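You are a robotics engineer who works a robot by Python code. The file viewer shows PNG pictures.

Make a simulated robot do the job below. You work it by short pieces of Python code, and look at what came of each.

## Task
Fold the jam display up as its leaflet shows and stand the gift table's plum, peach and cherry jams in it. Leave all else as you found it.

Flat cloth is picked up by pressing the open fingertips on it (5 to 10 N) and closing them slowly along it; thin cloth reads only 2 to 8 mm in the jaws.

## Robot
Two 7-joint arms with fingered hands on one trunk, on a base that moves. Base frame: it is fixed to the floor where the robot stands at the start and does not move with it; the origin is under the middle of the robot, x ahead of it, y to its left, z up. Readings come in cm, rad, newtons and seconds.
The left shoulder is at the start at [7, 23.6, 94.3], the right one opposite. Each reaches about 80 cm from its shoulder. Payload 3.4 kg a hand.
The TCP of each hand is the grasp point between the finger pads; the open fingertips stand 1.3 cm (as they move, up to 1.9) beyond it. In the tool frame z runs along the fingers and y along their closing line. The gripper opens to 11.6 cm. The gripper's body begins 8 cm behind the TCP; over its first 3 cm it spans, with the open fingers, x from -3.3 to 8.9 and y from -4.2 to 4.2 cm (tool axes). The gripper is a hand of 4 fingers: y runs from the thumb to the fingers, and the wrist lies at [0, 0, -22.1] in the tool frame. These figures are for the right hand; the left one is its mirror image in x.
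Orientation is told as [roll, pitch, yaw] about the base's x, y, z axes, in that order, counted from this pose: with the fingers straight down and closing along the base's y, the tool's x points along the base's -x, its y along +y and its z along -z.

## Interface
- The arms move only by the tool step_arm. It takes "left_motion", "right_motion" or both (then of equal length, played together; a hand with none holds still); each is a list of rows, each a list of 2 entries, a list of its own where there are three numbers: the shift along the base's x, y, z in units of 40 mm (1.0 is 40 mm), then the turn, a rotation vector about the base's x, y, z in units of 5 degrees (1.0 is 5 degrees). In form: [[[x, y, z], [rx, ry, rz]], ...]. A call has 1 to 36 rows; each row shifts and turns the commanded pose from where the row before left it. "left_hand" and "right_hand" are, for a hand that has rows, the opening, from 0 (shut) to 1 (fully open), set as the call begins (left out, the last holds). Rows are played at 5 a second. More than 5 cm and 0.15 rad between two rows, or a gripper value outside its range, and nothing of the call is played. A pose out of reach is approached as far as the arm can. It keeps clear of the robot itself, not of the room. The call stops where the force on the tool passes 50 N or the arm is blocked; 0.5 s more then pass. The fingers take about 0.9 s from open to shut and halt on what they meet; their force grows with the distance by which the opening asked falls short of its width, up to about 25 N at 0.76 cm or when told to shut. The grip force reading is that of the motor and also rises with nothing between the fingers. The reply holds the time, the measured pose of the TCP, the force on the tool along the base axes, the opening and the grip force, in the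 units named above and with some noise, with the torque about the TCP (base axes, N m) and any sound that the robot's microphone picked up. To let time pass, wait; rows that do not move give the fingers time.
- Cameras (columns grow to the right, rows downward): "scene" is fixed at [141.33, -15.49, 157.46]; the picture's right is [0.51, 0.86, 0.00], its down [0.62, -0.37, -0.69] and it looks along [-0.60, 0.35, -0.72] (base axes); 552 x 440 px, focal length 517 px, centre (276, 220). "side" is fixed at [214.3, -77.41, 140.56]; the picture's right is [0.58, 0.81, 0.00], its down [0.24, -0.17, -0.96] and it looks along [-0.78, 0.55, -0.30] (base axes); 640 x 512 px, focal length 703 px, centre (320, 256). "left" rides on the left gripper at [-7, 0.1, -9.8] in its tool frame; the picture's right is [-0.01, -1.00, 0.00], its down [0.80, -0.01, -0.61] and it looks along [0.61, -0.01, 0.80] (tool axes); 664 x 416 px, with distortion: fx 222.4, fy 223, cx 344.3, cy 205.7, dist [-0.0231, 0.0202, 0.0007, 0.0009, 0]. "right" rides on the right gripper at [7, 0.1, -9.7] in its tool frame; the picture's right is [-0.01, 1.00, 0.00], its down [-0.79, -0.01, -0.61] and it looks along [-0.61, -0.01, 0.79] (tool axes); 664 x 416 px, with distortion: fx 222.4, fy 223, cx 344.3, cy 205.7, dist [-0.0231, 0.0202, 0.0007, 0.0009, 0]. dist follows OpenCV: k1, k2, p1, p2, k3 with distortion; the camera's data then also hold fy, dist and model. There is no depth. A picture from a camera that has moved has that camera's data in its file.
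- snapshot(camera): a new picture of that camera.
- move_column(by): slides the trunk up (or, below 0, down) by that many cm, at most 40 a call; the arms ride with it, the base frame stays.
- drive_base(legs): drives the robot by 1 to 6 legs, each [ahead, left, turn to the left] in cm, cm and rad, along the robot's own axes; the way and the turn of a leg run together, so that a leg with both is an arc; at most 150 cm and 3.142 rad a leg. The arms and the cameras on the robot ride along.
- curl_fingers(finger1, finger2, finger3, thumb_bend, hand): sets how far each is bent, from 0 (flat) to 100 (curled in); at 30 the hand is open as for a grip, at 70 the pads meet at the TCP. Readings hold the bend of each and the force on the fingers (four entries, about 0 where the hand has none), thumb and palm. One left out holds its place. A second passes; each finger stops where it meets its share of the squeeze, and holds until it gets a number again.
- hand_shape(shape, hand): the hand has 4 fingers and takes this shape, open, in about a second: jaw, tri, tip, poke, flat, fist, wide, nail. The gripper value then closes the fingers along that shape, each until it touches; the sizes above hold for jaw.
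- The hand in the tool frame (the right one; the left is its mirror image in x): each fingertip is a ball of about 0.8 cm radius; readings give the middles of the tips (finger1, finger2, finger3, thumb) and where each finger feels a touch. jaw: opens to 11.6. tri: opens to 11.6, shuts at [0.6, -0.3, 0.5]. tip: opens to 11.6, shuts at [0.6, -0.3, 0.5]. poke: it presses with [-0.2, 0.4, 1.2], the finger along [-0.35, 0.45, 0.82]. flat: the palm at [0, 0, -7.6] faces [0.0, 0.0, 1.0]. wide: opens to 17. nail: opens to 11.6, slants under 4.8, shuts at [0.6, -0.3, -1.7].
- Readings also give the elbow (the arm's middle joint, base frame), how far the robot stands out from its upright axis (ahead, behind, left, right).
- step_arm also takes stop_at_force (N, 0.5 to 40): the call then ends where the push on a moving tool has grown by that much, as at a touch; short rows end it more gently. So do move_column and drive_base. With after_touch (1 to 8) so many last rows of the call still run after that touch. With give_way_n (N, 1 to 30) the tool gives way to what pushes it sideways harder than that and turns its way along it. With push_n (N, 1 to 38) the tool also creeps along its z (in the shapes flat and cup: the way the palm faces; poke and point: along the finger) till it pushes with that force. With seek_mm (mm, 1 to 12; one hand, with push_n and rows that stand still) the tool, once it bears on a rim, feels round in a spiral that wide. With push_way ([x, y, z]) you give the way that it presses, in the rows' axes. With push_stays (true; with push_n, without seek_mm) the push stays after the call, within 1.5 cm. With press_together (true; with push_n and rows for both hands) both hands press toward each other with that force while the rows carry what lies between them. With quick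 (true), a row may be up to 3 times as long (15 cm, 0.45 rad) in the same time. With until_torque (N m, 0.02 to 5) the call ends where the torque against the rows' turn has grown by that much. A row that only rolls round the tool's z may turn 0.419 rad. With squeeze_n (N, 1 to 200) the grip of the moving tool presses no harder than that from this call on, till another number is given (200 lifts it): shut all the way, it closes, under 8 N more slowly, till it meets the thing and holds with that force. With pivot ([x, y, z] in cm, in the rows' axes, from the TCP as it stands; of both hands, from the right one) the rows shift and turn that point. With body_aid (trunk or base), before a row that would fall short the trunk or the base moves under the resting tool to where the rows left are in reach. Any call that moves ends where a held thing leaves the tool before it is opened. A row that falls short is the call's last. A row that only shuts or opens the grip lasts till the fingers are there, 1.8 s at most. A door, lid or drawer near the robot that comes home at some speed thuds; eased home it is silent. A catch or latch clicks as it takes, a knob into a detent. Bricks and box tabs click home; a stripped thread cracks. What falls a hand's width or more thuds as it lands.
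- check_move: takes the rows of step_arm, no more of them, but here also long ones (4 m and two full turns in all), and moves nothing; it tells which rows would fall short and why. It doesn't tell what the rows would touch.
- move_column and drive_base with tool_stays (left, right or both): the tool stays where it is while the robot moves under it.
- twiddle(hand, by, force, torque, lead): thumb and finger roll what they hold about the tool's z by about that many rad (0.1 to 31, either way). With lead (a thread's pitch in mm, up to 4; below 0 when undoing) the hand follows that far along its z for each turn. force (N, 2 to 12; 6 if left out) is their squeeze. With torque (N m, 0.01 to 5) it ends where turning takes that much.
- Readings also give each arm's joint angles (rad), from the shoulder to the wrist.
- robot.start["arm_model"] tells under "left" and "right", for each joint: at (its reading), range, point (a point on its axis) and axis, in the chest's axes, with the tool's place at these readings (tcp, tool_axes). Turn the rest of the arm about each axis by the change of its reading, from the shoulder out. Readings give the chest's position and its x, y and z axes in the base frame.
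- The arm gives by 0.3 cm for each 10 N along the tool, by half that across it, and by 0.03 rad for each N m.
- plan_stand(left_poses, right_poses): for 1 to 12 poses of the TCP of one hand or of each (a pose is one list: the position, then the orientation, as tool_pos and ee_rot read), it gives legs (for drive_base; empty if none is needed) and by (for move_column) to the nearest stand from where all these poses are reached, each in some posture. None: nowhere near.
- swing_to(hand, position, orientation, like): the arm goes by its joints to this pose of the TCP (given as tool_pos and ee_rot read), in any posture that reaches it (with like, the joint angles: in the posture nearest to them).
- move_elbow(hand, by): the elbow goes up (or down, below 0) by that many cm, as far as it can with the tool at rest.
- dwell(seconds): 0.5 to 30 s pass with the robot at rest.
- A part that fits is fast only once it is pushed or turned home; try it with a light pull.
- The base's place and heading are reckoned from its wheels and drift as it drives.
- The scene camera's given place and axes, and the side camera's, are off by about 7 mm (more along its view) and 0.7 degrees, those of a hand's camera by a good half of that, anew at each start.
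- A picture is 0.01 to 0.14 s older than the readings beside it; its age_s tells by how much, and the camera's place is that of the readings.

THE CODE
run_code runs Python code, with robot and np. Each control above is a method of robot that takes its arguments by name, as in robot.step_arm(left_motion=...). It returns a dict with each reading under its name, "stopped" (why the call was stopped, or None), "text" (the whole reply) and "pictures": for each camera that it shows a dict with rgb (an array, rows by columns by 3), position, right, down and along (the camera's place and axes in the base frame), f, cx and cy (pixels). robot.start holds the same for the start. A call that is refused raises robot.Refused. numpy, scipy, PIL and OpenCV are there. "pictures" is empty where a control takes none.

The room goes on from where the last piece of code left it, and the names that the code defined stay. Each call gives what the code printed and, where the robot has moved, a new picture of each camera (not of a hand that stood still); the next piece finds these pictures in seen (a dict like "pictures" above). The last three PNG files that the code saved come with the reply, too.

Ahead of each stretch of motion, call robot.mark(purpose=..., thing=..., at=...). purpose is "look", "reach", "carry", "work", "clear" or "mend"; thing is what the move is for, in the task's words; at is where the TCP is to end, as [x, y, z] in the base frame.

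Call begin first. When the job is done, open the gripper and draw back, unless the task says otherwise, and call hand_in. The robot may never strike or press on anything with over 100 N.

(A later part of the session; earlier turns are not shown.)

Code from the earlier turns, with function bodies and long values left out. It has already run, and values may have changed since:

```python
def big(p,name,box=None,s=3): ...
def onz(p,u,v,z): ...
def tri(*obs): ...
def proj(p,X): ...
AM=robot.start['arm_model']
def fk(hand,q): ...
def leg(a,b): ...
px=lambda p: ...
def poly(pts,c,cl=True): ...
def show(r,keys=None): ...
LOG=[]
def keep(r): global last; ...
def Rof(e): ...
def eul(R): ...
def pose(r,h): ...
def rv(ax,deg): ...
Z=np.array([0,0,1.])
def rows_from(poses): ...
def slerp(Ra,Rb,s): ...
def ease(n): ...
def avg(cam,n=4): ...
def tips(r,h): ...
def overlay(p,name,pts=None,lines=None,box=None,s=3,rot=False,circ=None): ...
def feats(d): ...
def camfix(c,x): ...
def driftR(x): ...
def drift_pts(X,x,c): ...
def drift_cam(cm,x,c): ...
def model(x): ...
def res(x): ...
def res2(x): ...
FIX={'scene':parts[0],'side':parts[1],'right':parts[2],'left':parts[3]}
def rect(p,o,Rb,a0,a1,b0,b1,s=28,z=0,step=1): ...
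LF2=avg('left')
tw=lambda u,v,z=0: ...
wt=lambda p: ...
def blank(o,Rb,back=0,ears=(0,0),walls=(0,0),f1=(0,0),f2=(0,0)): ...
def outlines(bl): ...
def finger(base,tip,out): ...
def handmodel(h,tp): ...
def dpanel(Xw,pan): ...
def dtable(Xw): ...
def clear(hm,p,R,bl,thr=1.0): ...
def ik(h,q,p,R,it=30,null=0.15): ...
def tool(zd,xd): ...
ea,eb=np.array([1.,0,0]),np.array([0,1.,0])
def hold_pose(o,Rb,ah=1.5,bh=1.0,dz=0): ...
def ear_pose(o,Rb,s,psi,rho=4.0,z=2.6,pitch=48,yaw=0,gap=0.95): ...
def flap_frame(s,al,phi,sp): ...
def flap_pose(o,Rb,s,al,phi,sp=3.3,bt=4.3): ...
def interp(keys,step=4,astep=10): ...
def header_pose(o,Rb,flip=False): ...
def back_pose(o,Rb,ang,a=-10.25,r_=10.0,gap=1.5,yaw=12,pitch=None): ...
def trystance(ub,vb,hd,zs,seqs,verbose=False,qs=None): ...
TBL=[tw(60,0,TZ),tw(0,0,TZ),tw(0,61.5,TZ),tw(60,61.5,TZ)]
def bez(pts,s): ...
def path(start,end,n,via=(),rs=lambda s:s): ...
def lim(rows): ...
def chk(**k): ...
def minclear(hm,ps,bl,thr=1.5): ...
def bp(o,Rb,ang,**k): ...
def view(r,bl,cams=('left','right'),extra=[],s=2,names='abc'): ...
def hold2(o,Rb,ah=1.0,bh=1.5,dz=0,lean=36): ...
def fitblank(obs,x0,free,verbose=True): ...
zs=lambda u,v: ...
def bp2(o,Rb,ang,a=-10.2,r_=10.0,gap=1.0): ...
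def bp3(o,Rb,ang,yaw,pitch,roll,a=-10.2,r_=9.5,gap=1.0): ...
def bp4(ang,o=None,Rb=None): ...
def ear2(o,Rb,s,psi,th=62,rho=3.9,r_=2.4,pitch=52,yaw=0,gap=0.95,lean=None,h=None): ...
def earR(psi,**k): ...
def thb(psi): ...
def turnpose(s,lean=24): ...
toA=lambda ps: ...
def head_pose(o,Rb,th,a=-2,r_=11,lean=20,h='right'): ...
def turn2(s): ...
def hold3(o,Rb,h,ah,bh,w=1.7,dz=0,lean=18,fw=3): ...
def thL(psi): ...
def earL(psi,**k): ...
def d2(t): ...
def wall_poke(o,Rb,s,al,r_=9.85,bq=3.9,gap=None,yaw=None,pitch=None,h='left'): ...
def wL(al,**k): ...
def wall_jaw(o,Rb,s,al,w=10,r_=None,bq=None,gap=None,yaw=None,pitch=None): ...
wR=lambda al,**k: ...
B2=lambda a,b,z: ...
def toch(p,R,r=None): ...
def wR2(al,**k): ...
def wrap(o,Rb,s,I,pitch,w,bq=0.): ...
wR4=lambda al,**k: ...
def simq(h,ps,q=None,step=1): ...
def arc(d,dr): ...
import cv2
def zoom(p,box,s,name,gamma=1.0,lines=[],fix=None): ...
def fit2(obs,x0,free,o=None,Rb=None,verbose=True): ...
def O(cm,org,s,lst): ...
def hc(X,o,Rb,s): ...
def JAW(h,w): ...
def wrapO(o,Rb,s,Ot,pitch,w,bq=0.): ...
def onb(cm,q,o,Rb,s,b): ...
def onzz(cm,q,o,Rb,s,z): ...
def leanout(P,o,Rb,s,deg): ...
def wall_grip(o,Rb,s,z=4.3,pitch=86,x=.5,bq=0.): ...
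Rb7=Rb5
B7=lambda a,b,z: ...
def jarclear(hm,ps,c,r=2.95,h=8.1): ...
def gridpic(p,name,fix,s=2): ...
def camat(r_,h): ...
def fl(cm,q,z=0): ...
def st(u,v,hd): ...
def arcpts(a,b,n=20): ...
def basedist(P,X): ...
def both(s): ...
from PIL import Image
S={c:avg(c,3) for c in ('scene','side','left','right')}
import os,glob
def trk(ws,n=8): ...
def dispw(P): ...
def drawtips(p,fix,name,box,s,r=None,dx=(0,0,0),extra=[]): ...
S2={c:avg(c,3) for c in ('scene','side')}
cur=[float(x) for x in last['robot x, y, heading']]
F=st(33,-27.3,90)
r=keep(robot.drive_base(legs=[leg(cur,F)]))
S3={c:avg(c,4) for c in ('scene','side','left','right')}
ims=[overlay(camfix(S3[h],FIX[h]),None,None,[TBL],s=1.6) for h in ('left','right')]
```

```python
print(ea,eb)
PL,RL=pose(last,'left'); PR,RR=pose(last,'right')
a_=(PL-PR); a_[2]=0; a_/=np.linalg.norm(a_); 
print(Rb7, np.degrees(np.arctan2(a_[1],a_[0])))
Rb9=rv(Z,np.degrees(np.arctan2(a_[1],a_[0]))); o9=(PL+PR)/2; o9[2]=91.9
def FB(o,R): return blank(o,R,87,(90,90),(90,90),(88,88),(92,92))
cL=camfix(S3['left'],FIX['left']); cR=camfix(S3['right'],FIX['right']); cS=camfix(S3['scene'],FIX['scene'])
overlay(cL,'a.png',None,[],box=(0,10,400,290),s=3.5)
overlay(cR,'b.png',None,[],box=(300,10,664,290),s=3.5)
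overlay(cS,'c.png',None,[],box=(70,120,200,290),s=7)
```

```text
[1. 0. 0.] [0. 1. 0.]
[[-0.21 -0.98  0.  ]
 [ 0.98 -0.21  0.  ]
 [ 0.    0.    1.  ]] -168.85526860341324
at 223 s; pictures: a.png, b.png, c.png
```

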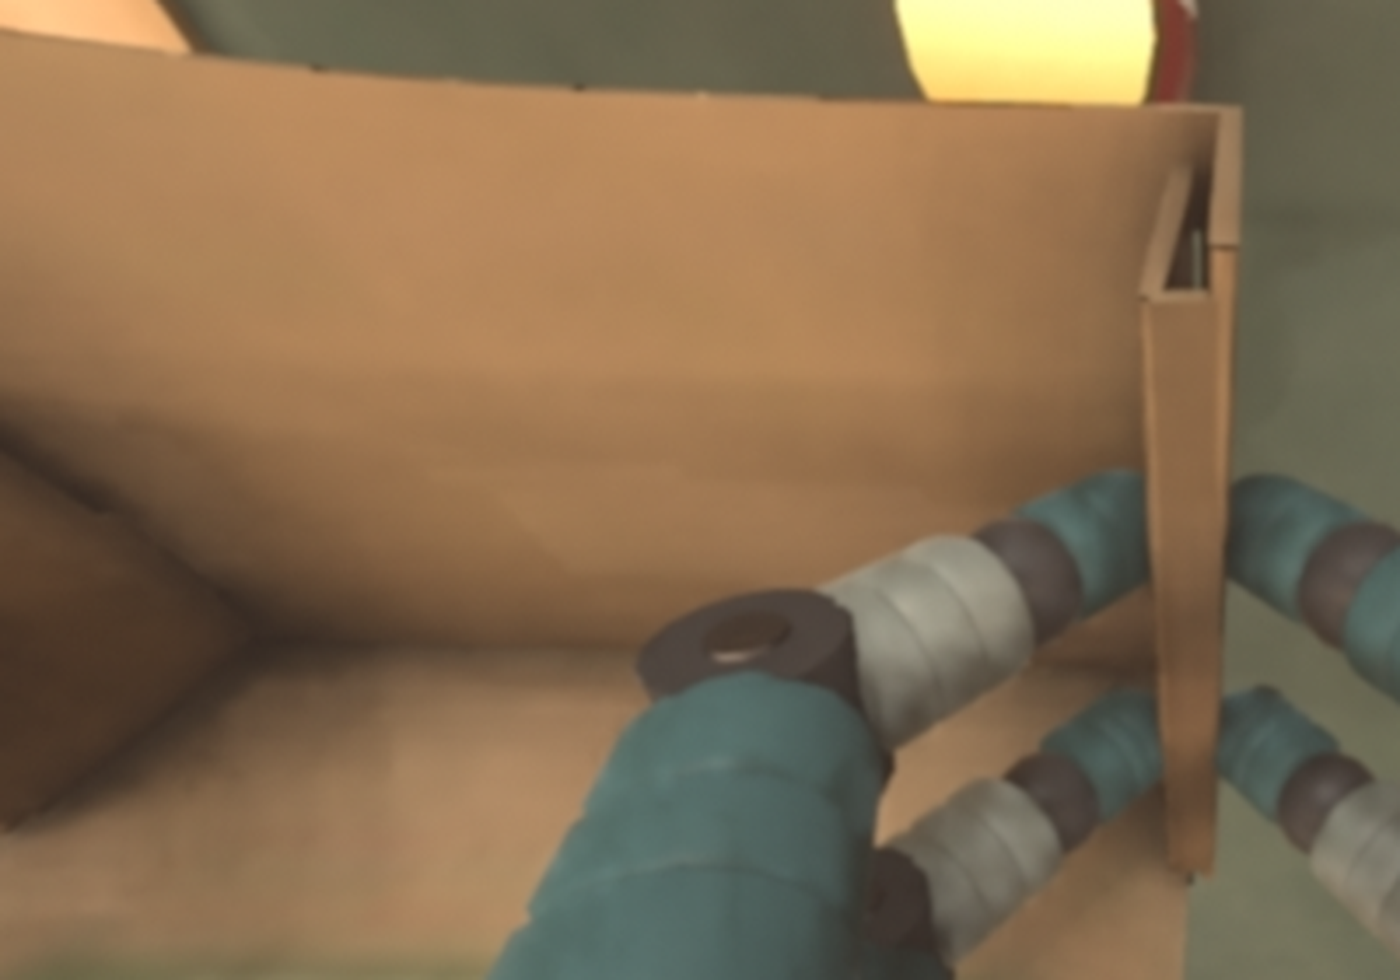

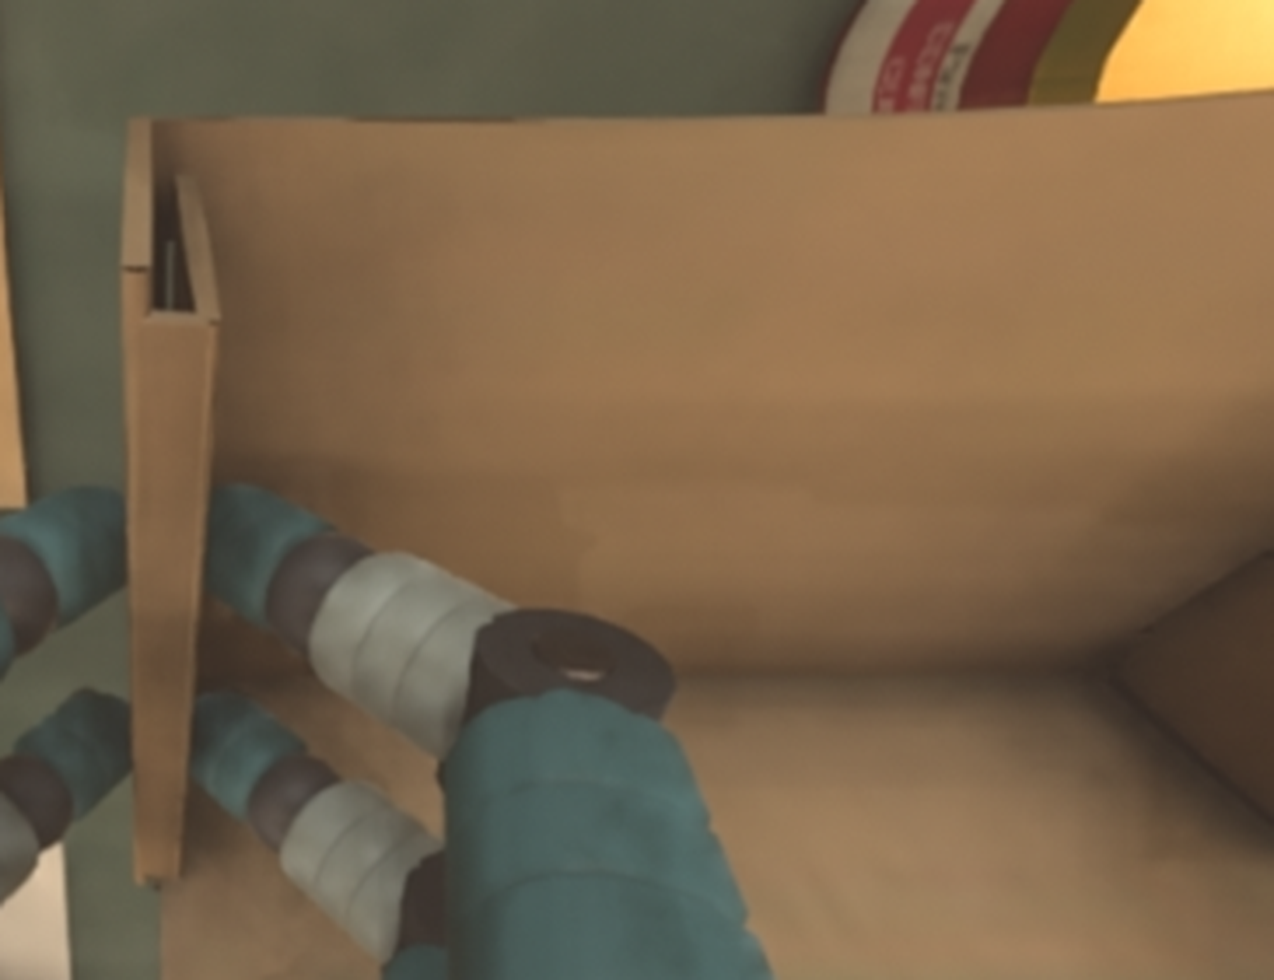

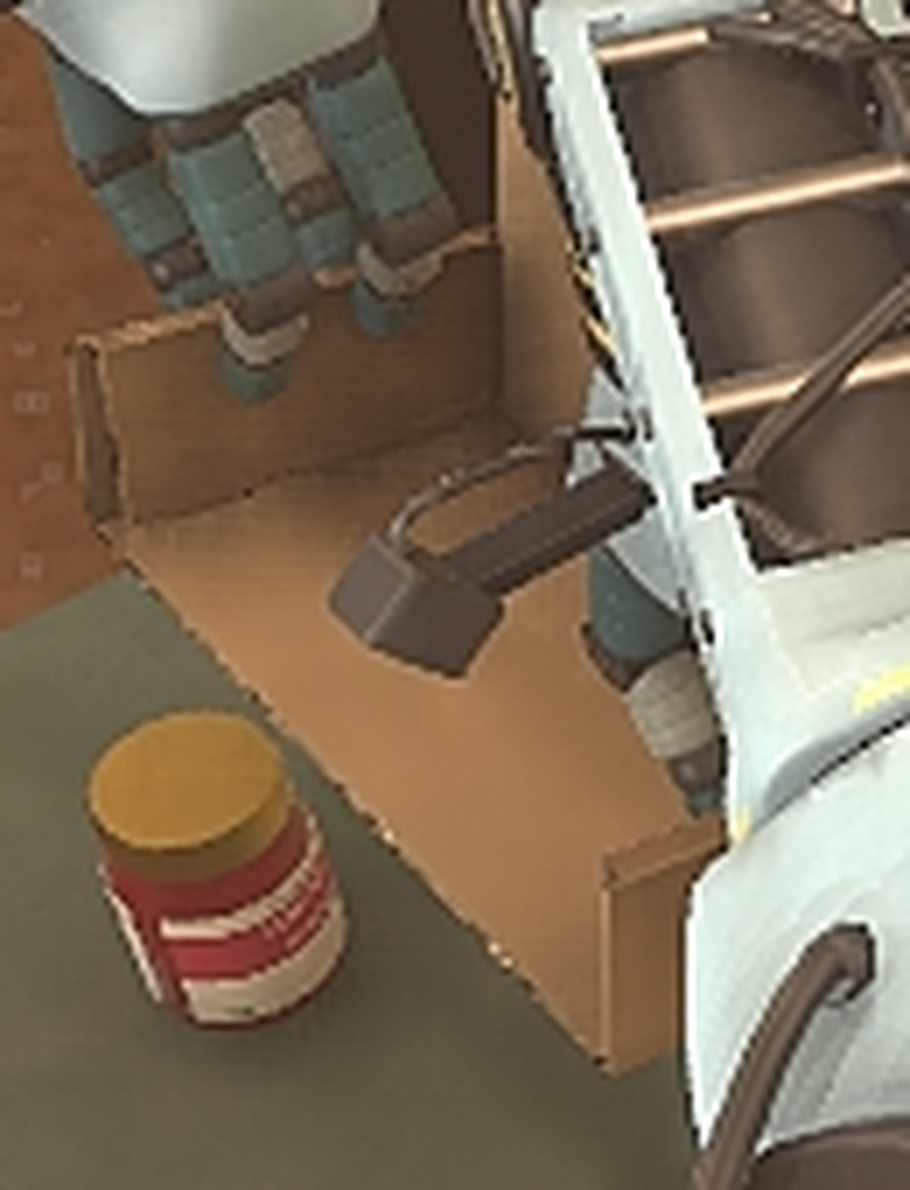

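```python
obs=O(cL,(0,10),3.5,[('wall1',2,(1212,246)),('wall1',3,(1219,112)),('strip1',2,(1160,292)),('strip1',1,(1178,872)),('flap0',1,(255,635)),('flap0',0,(8,828))])
obs+=O(cR,(300,10),3.5,[('wall0',2,(147,268)),('wall0',3,(152,121)),('strip0',2,(200,314)),('strip0',1,(172,878)),('flap1',1,(1110,665))])
obs+=O(cS,(70,120),7,[('wall1',2,(78,343)),('wall1',3,(100,530)),('wall0',2,(610,885)),('wall0',3,(612,1062))])
x0=dict(back=87,ear0=90,ear1=90,wall0=90,wall1=90,f0=88,f1=88,g0=92,g1=92,tilt=10)
d,o10,Rb10,bl10=fit2(obs,x0,['a','b','z','yaw','roll','tilt'],o=o9,Rb=Rb9)
print(wt(o10),Rb10)
ims=[overlay(c,None,None,outlines(bl10),s=1.6) for c in (cL,cR)]
Image.fromarray(np.vstack(ims)).save('a.png')
overlay(cS,'b.png',None,outlines(bl10),box=(70,120,200,290),s=7)
# board corners in the right camera
for q in [(373/1.6,(910-665)/1.6),(492/1.6,(912-665)/1.6),(470/1.6,0.5)]: print('board',wt(onz(cR,*q,80.6)))
print('cherry lid',wt(onz(cS,70+190/7,120+782/7,88.1)))
```

```text
{'back': 87.0, 'ear0': 90.0, 'ear1': 90.0, 'wall0': 90.0, 'wall1': 90.0, 'f0': 88.0, 'f1': 88.0, 'g0': 92.0, 'g1': 92.0, 'tilt': 11.2, 'a': -0.22, 'b': 0.91, 'z': -0.03, 'yaw': -0.99, 'roll': -2.23} 
res cm [[0.3, 0.1], [0.4, -0.1], [0.1, 0.0], [0.1, 0.0], [-0.0, -0.0], [0.0, 0.1], [-0.3, 0.2], [-0.4, 0.1], [-0.1, 0.1], [-0.1, 0.1], [-0.4, 0.2], [-0.4, 0.1], [-0.5, -0.1], [-1.1, 0.3], [-1.1, 0.5]]
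[23.51 14.75 91.87] [[-0.98  0.17 -0.07]
 [-0.18 -0.97  0.18]
 [-0.04  0.19  0.98]]
board [49.08 20.1  80.6 ]
board [39.72 20.27 80.6 ]
board [39.42  6.12 80.6 ]
cherry lid [16.85  8.24 88.1 ]
at 223 s; pictures: a.png, b.png
```

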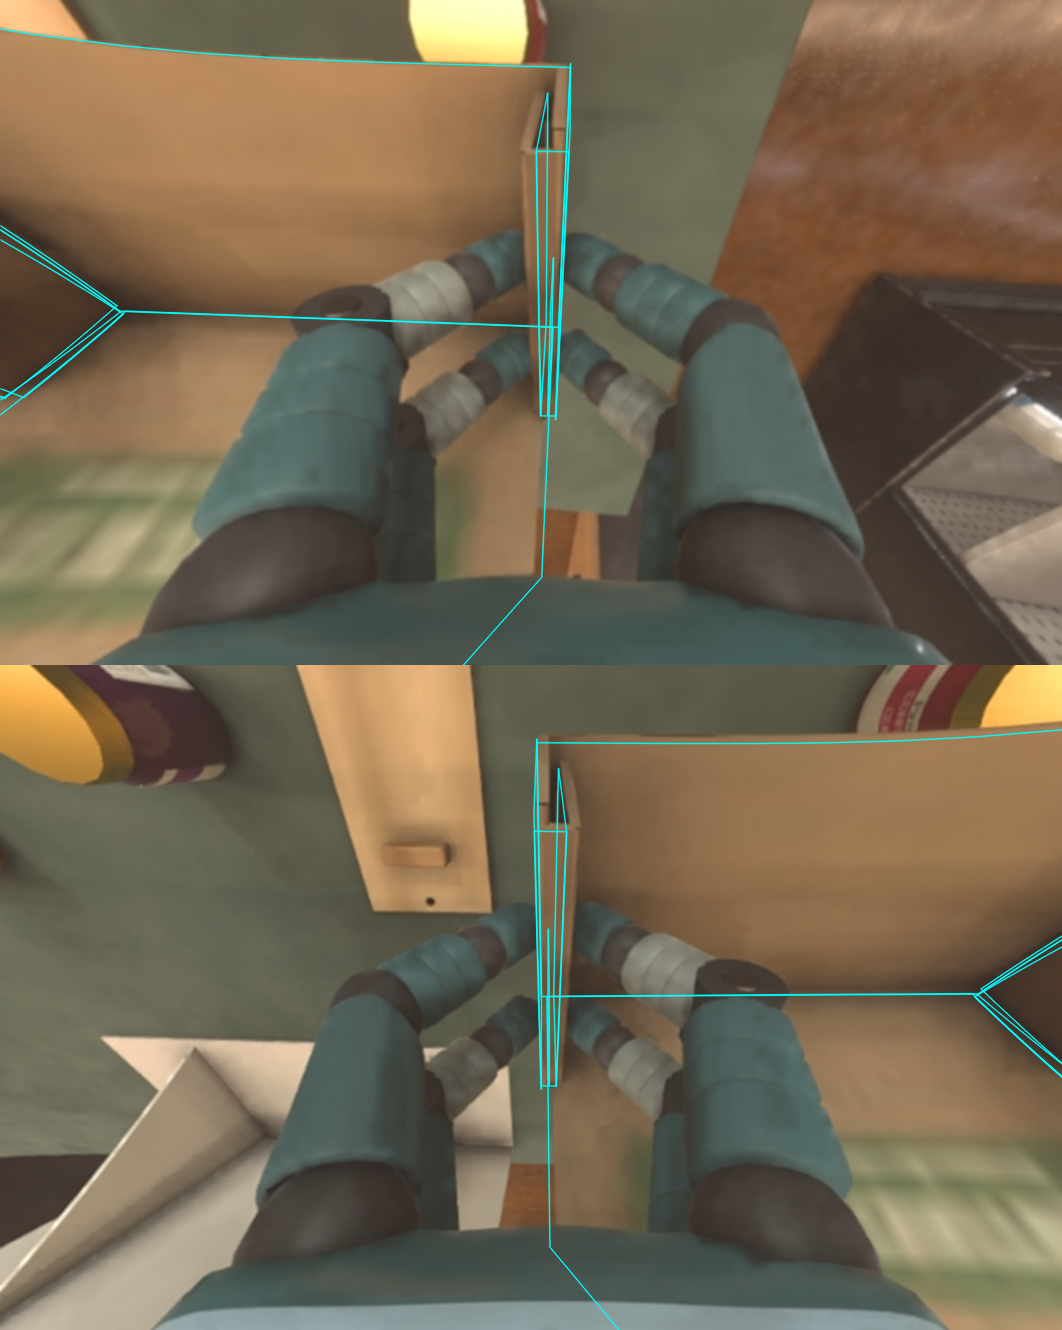

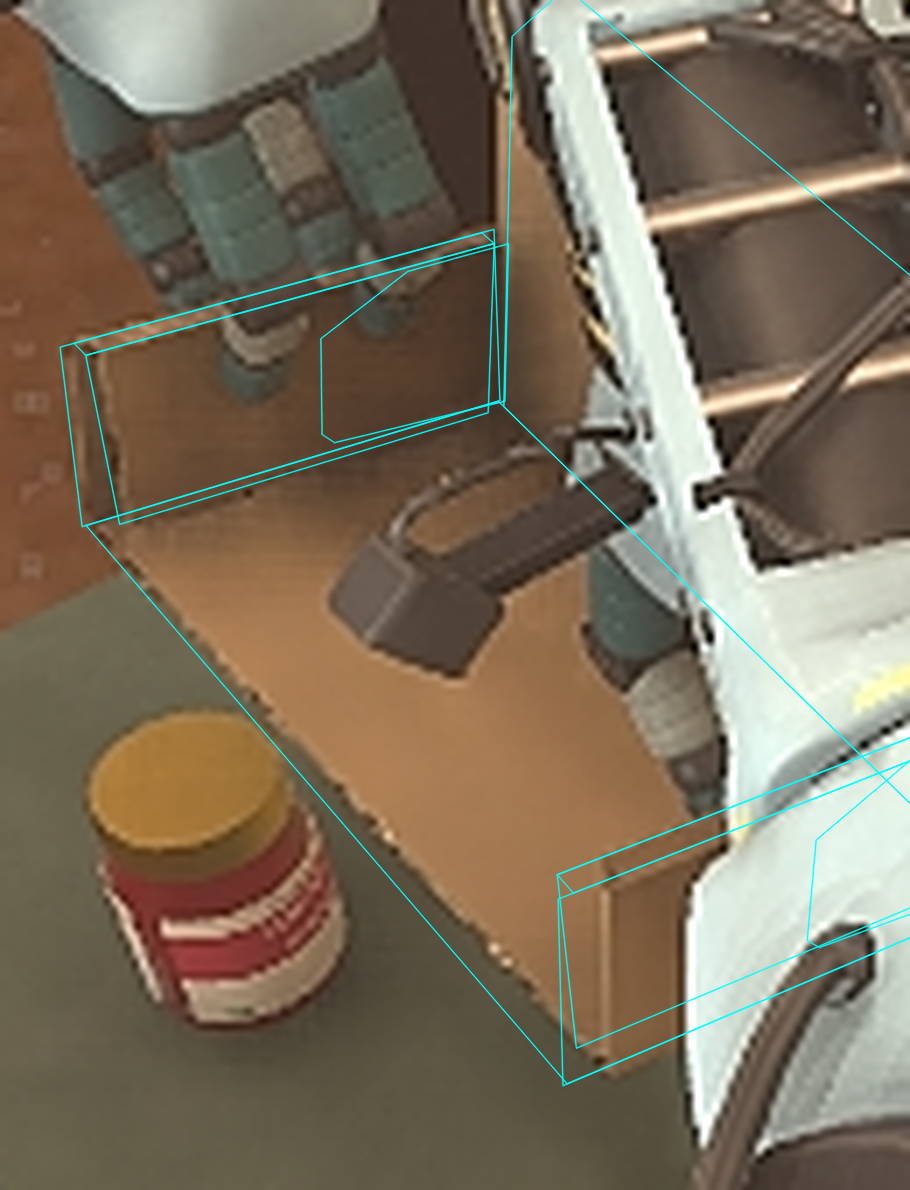

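```python
print('speck',wt(onz(camfix(LF2,FIX['left']),661,108,81)))
c1s=camfix(S2['scene'],FIX['scene']); c1d=camfix(S2['side'],FIX['side'])
def crop(c,cx,cy,w=30,s=8): return np.array(Image.fromarray(c['rgb']).crop((cx-w,cy-w,cx+w,cy+w)).resize((2*w*s,2*w*s),Image.LANCZOS))
Image.fromarray(np.vstack([np.hstack([crop(c1s,101,245),crop(c1s,253,405),np.zeros((480,480,3),np.uint8)]),np.hstack([crop(c1d,191,290),crop(c1d,326,337),crop(c1d,425,353)])])).save('a.png')
```

```text
speck [113.05  43.64  81.  ]
at 223 s; pictures: a.png
```

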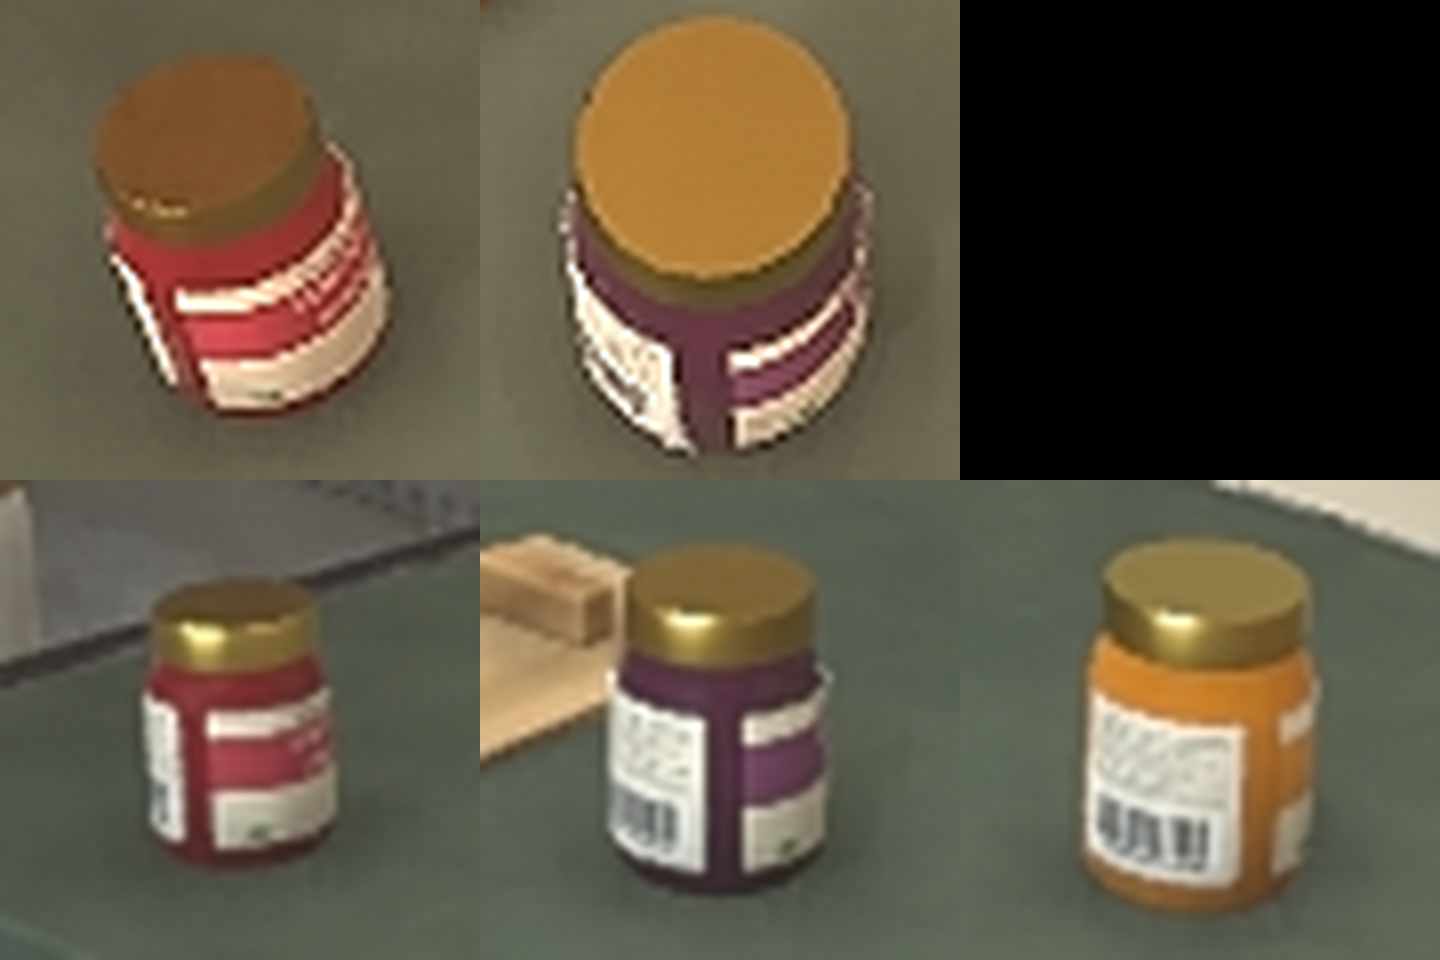

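```python
print('cherry',[ (wt(x),e) for x,e in [tri((c1s,97.25,232.25),(c1d,190.6,275.4))]], wt(onz(c1s,97.25,232.25,88.1)), wt(onz(c1d,190.6,275.4,88.1)))
print('plum',[ (wt(x),e) for x,e in [tri((c1s,252.1,393.4),(c1d,326.25,319.5))]], wt(onz(c1s,252.1,393.4,88.1)), wt(onz(c1d,326.25,319.5,88.1)))
print('peach',wt(onz(c1d,426,335.5,88.1)))
print(wt(c1d['position']),wt(c1s['position']))
big(S3['side'],'a.png',box=(420,270,640,470),s=5)
im=Image.fromarray(LF2['rgb']).crop((500,60,664,260)).resize((984,1200),Image.LANCZOS).rotate(180); im.save('b.png')
lf=camfix(LF2,FIX['left'])
for q in [(620,181),(655,185),(661,108),(548,157)]: print(q,wt(onz(lf,*q,80)))
print(sorted(os.listdir('pics'))[:10],len(os.listdir('pics')))
```

```text
cherry [(array([16.43,  8.29, 87.58]), [0.05, 0.05])] [16.98  8.19 88.1 ] [17.59  7.42 88.1 ]
plum [(array([57.47, 10.49, 87.55]), [0.03, 0.03])] [57.65 10.33 88.1 ] [58.4   9.54 88.1 ]
peach [77.   16.49 88.1 ]
[144.98 -83.   140.91] [ 83.15  -7.74 155.89]
(620, 181) [131.59  21.28  80.  ]
(655, 185) [141.67  19.27  80.  ]
(661, 108) [114.64  42.84  80.  ]
(548, 157) [106.35  30.89  80.  ]
['000_left.json', '000_left.png', '000_right.json', '000_right.png', '000_scene.json', '000_scene.png', '000_side.json', '000_side.png', '001_left.json', '001_left.png'] 1622
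at 223 s; pictures: a.png, b.png
```

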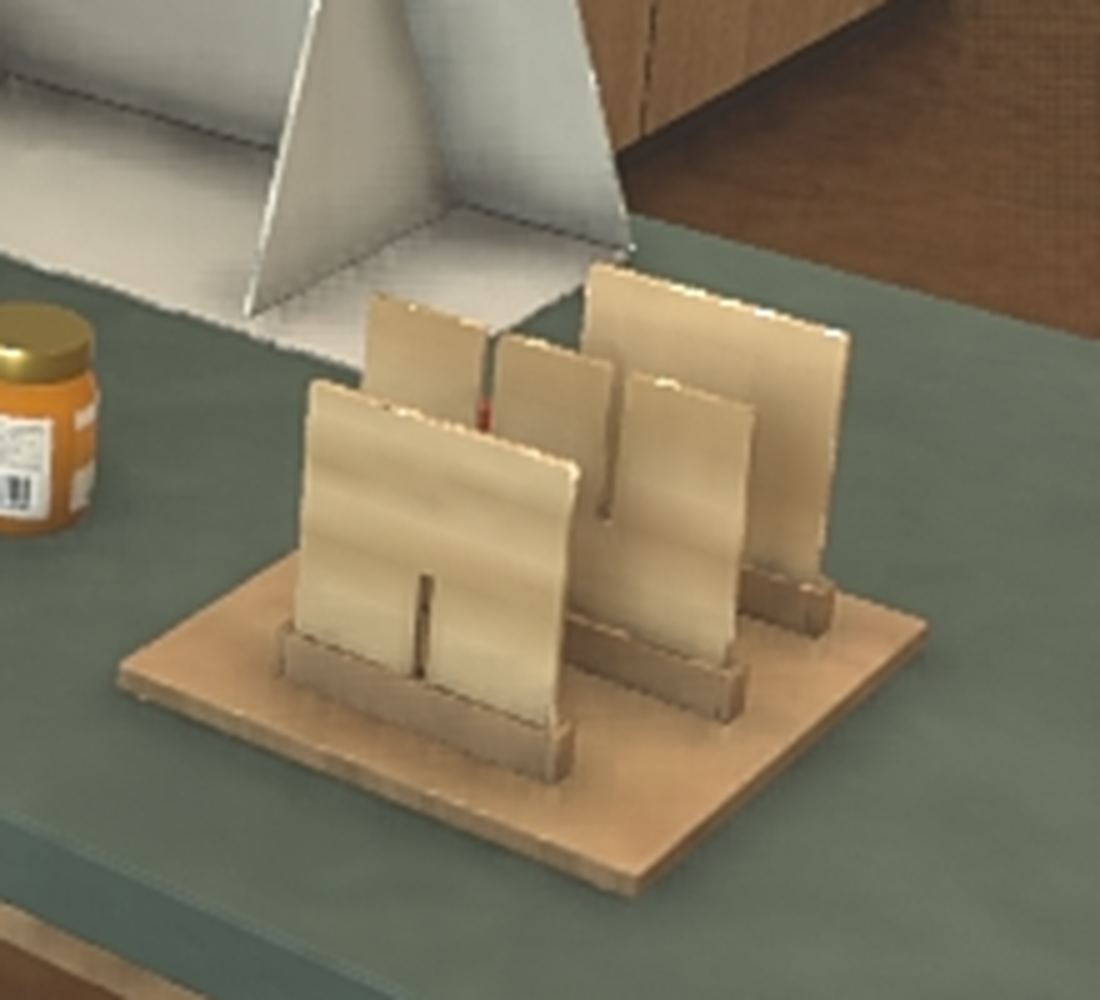

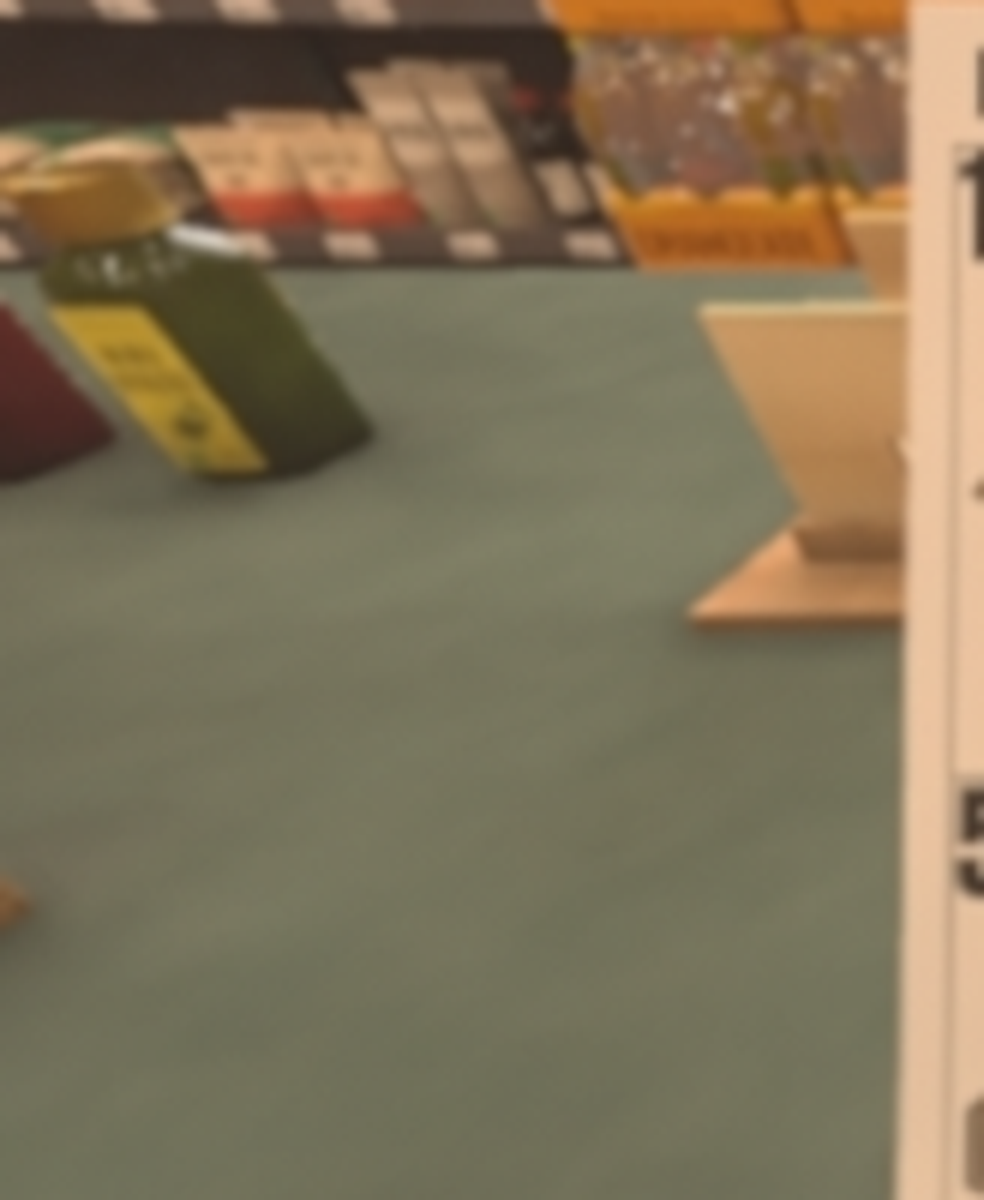

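```python
import json
cands=[]; seenpos=set()
for f in sorted(glob.glob('pics/*.json')):
    if not ('left' in f or 'right' in f): continue
    j=json.load(open(f))
    if not cands and not seenpos: print(j.keys())
    key=tuple(np.round(j['position'],0).tolist())+tuple(np.round(j['along'],1).tolist())
    if key in seenpos: continue
    seenpos.add(key)
    out=[]
    for X in (tw(141,19,84),tw(87,33,82),tw(120,45,82)):
        c=X-np.array(j['position']); dd=np.linalg.norm(c)
        ok=c@np.array(j['along'])>.5*dd
        q=proj(j,X)[0] if ok else np.array([-1,-1])
        out.append((int(dd),q.round().astype(int).tolist()) if ok and 0<q[0]<664 and 0<q[1]<416 else None)
    if any(out): cands.append((f,wt(j['position']).round(0).tolist(),out))
for c in cands: print(c)
big(S3['side'],'a.png',box=(495,325,545,375),s=16)
```

```text
dict_keys(['position', 'right', 'down', 'along', 'f', 'cx', 'cy', 'fy', 'dist', 'model', 'age_s'])
('pics/000_right.json', [-7.0, 11.0, 104.0], [None, (98, [470, 385]), (133, [490, 410])])
('pics/008_left.json', [61.0, 71.0, 114.0], [(100, [657, 200]), (56, [467, 159]), None])
('pics/044_right.json', [-5.0, 14.0, 110.0], [(148, [492, 405]), (97, [527, 349]), (131, [563, 379])])
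('pics/046_left.json', [3.0, 85.0, 100.0], [(153, [337, 298]), (100, [312, 278]), (124, [364, 287])])
('pics/063_right.json', [-13.0, 16.0, 77.0], [(154, [332, 42]), (101, [332, 88]), (136, [336, 101])])
('pics/071_right.json', [-18.0, 16.0, 77.0], [(158, [333, 42]), (106, [333, 86]), (140, [336, 99])])
('pics/078_right.json', [-18.0, 16.0, 78.0], [(159, [332, 42]), (106, [333, 86]), (140, [336, 99])])
('pics/085_right.json', [-12.0, 18.0, 88.0], [(153, [285, 73]), (100, [299, 114]), (134, [297, 127])])
('pics/098_right.json', [-8.0, 30.0, 96.0], [(149, [158, 90]), (96, [197, 121]), (129, [196, 147])])
('pics/103_right.json', [-9.0, 22.0, 96.0], [(150, [152, 96]), (97, [195, 134]), (131, [191, 154])])
('pics/122_right.json', [-11.0, 17.0, 90.0], [(152, [231, 75]), (99, [254, 117]), (134, [252, 131])])
('pics/125_right.json', [-11.0, 17.0, 90.0], [(152, [230, 75]), (99, [253, 118]), (134, [251, 131])])
('pics/129_right.json', [-5.0, 31.0, 95.0], [(146, [39, 41]), (92, [112, 89]), (126, [117, 125])])
('pics/133_right.json', [-5.0, 31.0, 95.0], [(146, [40, 40]), (92, [112, 88]), (126, [118, 124])])
('pics/136_right.json', [-10.0, 19.0, 94.0], [(151, [160, 86]), (98, [200, 129]), (132, [197, 146])])
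('pics/140_right.json', [-13.0, 20.0, 94.0], [(154, [158, 84]), (101, [196, 125]), (135, [194, 143])])
('pics/147_right.json', [-11.0, 26.0, 89.0], [(151, [83, 98]), (98, [141, 129]), (132, [157, 151])])
('pics/152_right.json', [-7.0, 26.0, 90.0], [(147, [79, 101]), (94, [138, 135]), (128, [150, 159])])
('pics/162_right.json', [-20.0, 19.0, 103.0], [(162, [453, 292]), (110, [485, 268]), (144, [506, 279])])
('pics/167_left.json', [2.0, 41.0, 88.0], [(140, [567, 320]), (85, [590, 303]), None])
('pics/178_right.json', [0.0, 20.0, 103.0], [(142, [345, 292]), (90, [380, 267]), (124, [395, 282])])
('pics/190_right.json', [-1.0, 19.0, 96.0], [(142, [329, 329]), (90, [356, 293]), (124, [372, 296])])
('pics/248_right.json', [-15.0, 4.0, 87.0], [None, (106, [205, 365]), (141, [212, 362])])
('pics/254_right.json', [-17.0, 1.0, 76.0], [(159, [330, 345]), (109, [337, 294]), (144, [334, 290])])
('pics/264_right.json', [-13.0, 6.0, 86.0], [(154, [376, 378]), (103, [385, 321]), (138, [389, 317])])
('pics/269_right.json', [-12.0, 15.0, 92.0], [(153, [373, 416]), (100, [387, 360]), (135, [400, 355])])
('pics/281_left.json', [-11.0, 69.0, 93.0], [(159, [325, 356]), (104, [335, 340]), (133, [346, 397])])
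('pics/288_left.json', [-1.0, 68.0, 90.0], [(149, [315, 357]), (94, [322, 339]), (122, [336, 401])])
('pics/320_left.json', [-1.0, 54.0, 95.0], [(146, [308, 382]), (91, [325, 368]), None])
('pics/335_left.json', [-1.0, 47.0, 94.0], [None, (89, [304, 406]), None])
('pics/346_left.json', [-1.0, 47.0, 93.0], [None, (89, [298, 415]), None])
('pics/358_left.json', [-1.0, 48.0, 92.0], [None, (89, [296, 414]), None])
('pics/377_left.json', [-1.0, 50.0, 91.0], [(145, [284, 413]), (89, [301, 399]), None])
('pics/518_right.json', [0.0, 0.0, 89.0], [None, (92, [365, 352]), (127, [370, 356])])
('pics/527_right.json', [-0.0, 20.0, 94.0], [None, (88, [370, 415]), None])
('pics/616_left.json', [-1.0, 56.0, 106.0], [(148, [261, 411]), (93, [273, 368]), (123, [314, 399])])
('pics/616_right.json', [-0.0, 32.0, 106.0], [None, (90, [344, 373]), (123, [372, 401])])
('pics/635_left.json', [-8.0, 13.0, 106.0], [(150, [181, 399]), (100, [250, 370]), (134, [253, 396])])
('pics/635_right.json', [4.0, -7.0, 106.0], [(141, [233, 410]), (95, [319, 377]), (129, [308, 403])])
('pics/643_right.json', [35.0, 9.0, 106.0], [None, (62, [2, 235]), None])
at 223 s; pictures: a.png
```

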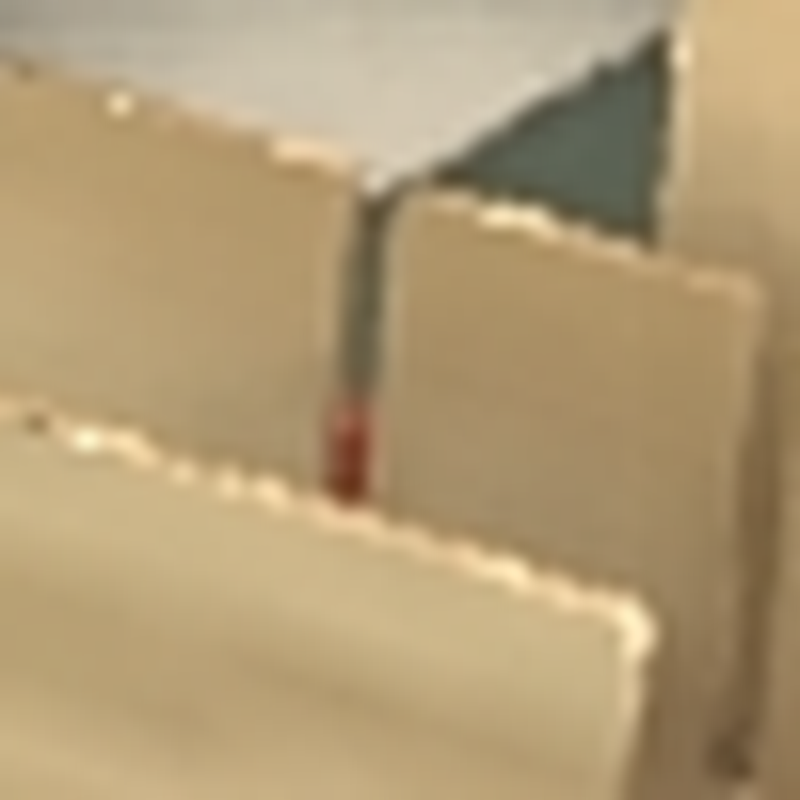

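```python
sel=['178_right','190_right','635_right','635_left','616_right','162_right','044_right','518_right','264_right','085_right','254_right','046_left']
tiles=[]
for s_ in sel:
    j=json.load(open(f'pics/{s_}.json')); im=Image.open(f'pics/{s_}.png').convert('RGB')
    q=proj(j,tw(95,25,83))[0]; t=im.crop((int(q[0])-55,int(q[1])-45,int(q[0])+55,int(q[1])+45)).resize((440,360),Image.LANCZOS)
    if np.array(j['down'])[2]>0: t=t.rotate(180)
    tiles.append(np.array(t))
Image.fromarray(np.vstack([np.hstack(tiles[i*3:i*3+3]) for i in range(4)])).save('a.png')
```

```text
at 223 s; pictures: a.png
```

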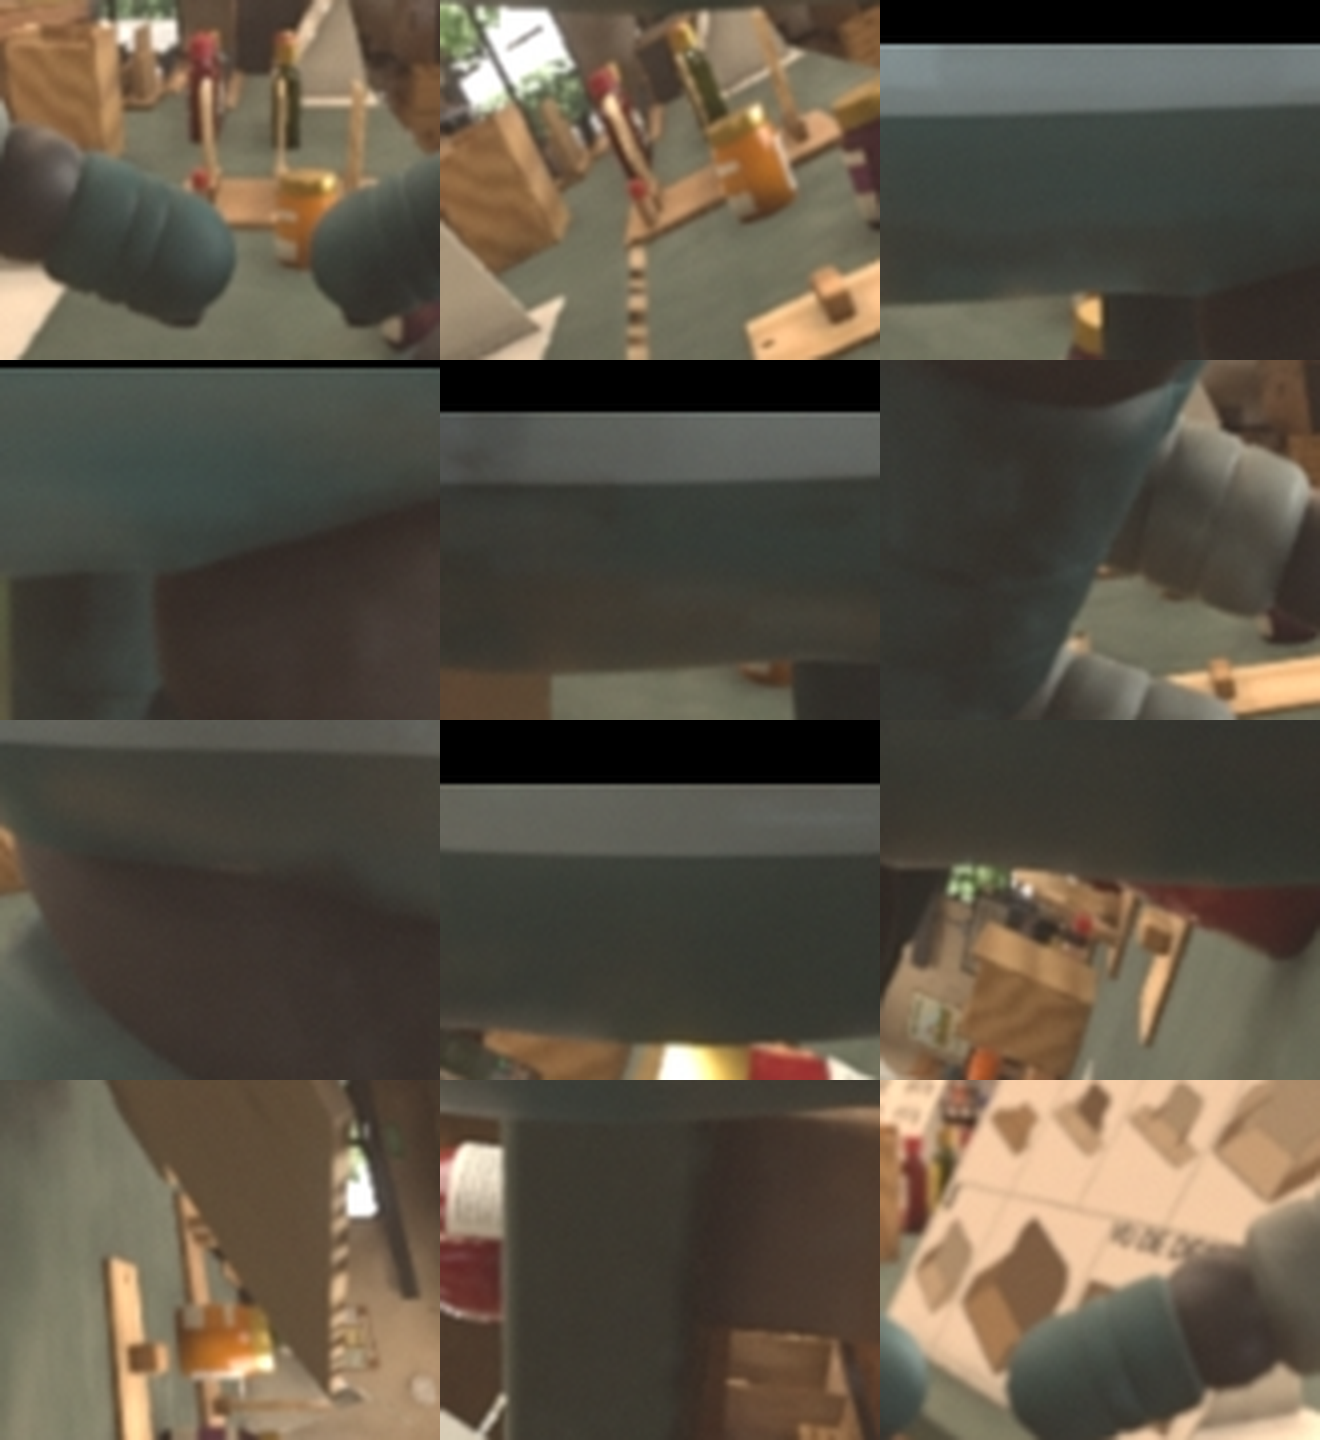

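```python
JC=tw(16.45,8.3,0); JP=tw(57.5,10.5,0); JH=tw(76.3,17.3,0)
print(wt(onz(c1d,426,335.5,87.56)))
Rcur=Rb9@rv(Z,-.5)@rv(eb,1.5)@rv(ea,11.2); ocur=o10.copy()
rel={h:(Rcur.T@(pose(last,h)[0]-ocur),Rcur.T@pose(last,h)[1]) for h in ('left','right')}
def hp(h,o,R): return (o+R@rel[h][0],R@rel[h][1])
Rt=rv(Z,190.8); ot=tw(23.3,20.6,80.4)
dp=path((ocur,Rcur),(ot+Z*1.2,Rt),10,via=[tw(23.4,20.8,92.2)],rs=lambda s:min(1,s*1.3))
for o,R in dp:
    fe=np.array([o+R@np.array([a,5.8,-.4]) for a in np.linspace(-11.8,11.8,30)])
    dr=np.maximum(np.hypot(*(fe[:,:2]-JC[:2]).T)-2.9,0); dz=np.maximum(fe[:,2]-88.1,0)
    print(np.round(wt(o),1),'front edge to cherry %.1f'%np.hypot(dr,dz).min())
rowsL=rows_from([hp('left',*p) for p in dp]); rowsR=rows_from([hp('right',*p) for p in dp]); print(lim(rowsL),lim(rowsR))
chk(left_motion=rowsL,right_motion=rowsR)
for h in ('left','right'): print(h,wt(hp(h,ot,Rt)[0])); simq(h,[hp(h,*p) for p in dp],step=5)
print(AM['left']['range'],AM['right']['range'])
```

```text
[76.3  17.51 87.56]
[23.5 14.8 91.9] front edge to cherry 4.2
[23.5 15.5 91.9] front edge to cherry 4.2
[23.5 16.4 91.7] front edge to cherry 3.9
[23.5 17.5 91.3] front edge to cherry 3.5
[23.4 18.4 90.6] front edge to cherry 2.9
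[23.4 19.2 89.5] front edge to cherry 2.6
[23.4 19.9 88. ] front edge to cherry 2.9
[23.4 20.3 86.3] front edge to cherry 3.3
[23.3 20.5 84.6] front edge to cherry 3.5
[23.3 20.6 82.9] front edge to cherry 3.6
[23.3 20.6 81.6] front edge to cherry 3.6
(np.float64(1.77), np.float64(1.82)) (np.float64(1.79), np.float64(1.82))
every row is in reach
left fingertips at the last pose, as now bent (base frame): [[66.1, -2.4, 85.6], [65.4, 1.3, 86.4], [63.5, 0.9, 86.3], [64.1, -2.7, 85.6]]
right fingertips at the last pose, as now bent (base frame): [[86.7, 1.7, 85.4], [86.0, 5.3, 86.2], [88.1, 5.7, 86.2], [88.8, 2.1, 85.4]]
left [11.63 20.48 85.12]
0 [-0.58  2.31  0.92  1.82 -0.89  1.53  2.37] 0.0
5 [-0.58  2.36  0.83  1.82 -0.98  1.36  2.36] 0.0
10 [-0.67  2.33  0.75  1.96 -1.18  1.14  2.46] 0.0
right [34.76 20.74 84.85]
0 [ 2.15  0.3  -1.71  1.51  2.11 -1.67 -0.39] 0.0
5 [ 2.08  0.31 -1.7   1.52  1.93 -1.58 -0.4 ] 0.0
10 [ 1.92  0.35 -1.74  1.66  1.71 -1.44 -0.3 ] 0.0
[[-1.15192, 2.96706], [-0.40143, 2.56563], [-2.56563, 2.56563], [0.03491, 2.51327], [-2.86234, 2.86234], [-2.00713, 2.00713], [-3.00197, 3.00197]] [[-1.15192, 2.96706], [-0.40143, 2.56563], [-2.56563, 2.56563], [0.03491, 2.51327], [-2.86234, 2.86234], [-2.00713, 2.00713], [-3.00197, 3.00197]]
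at 223 s; pictures: scene, side
```

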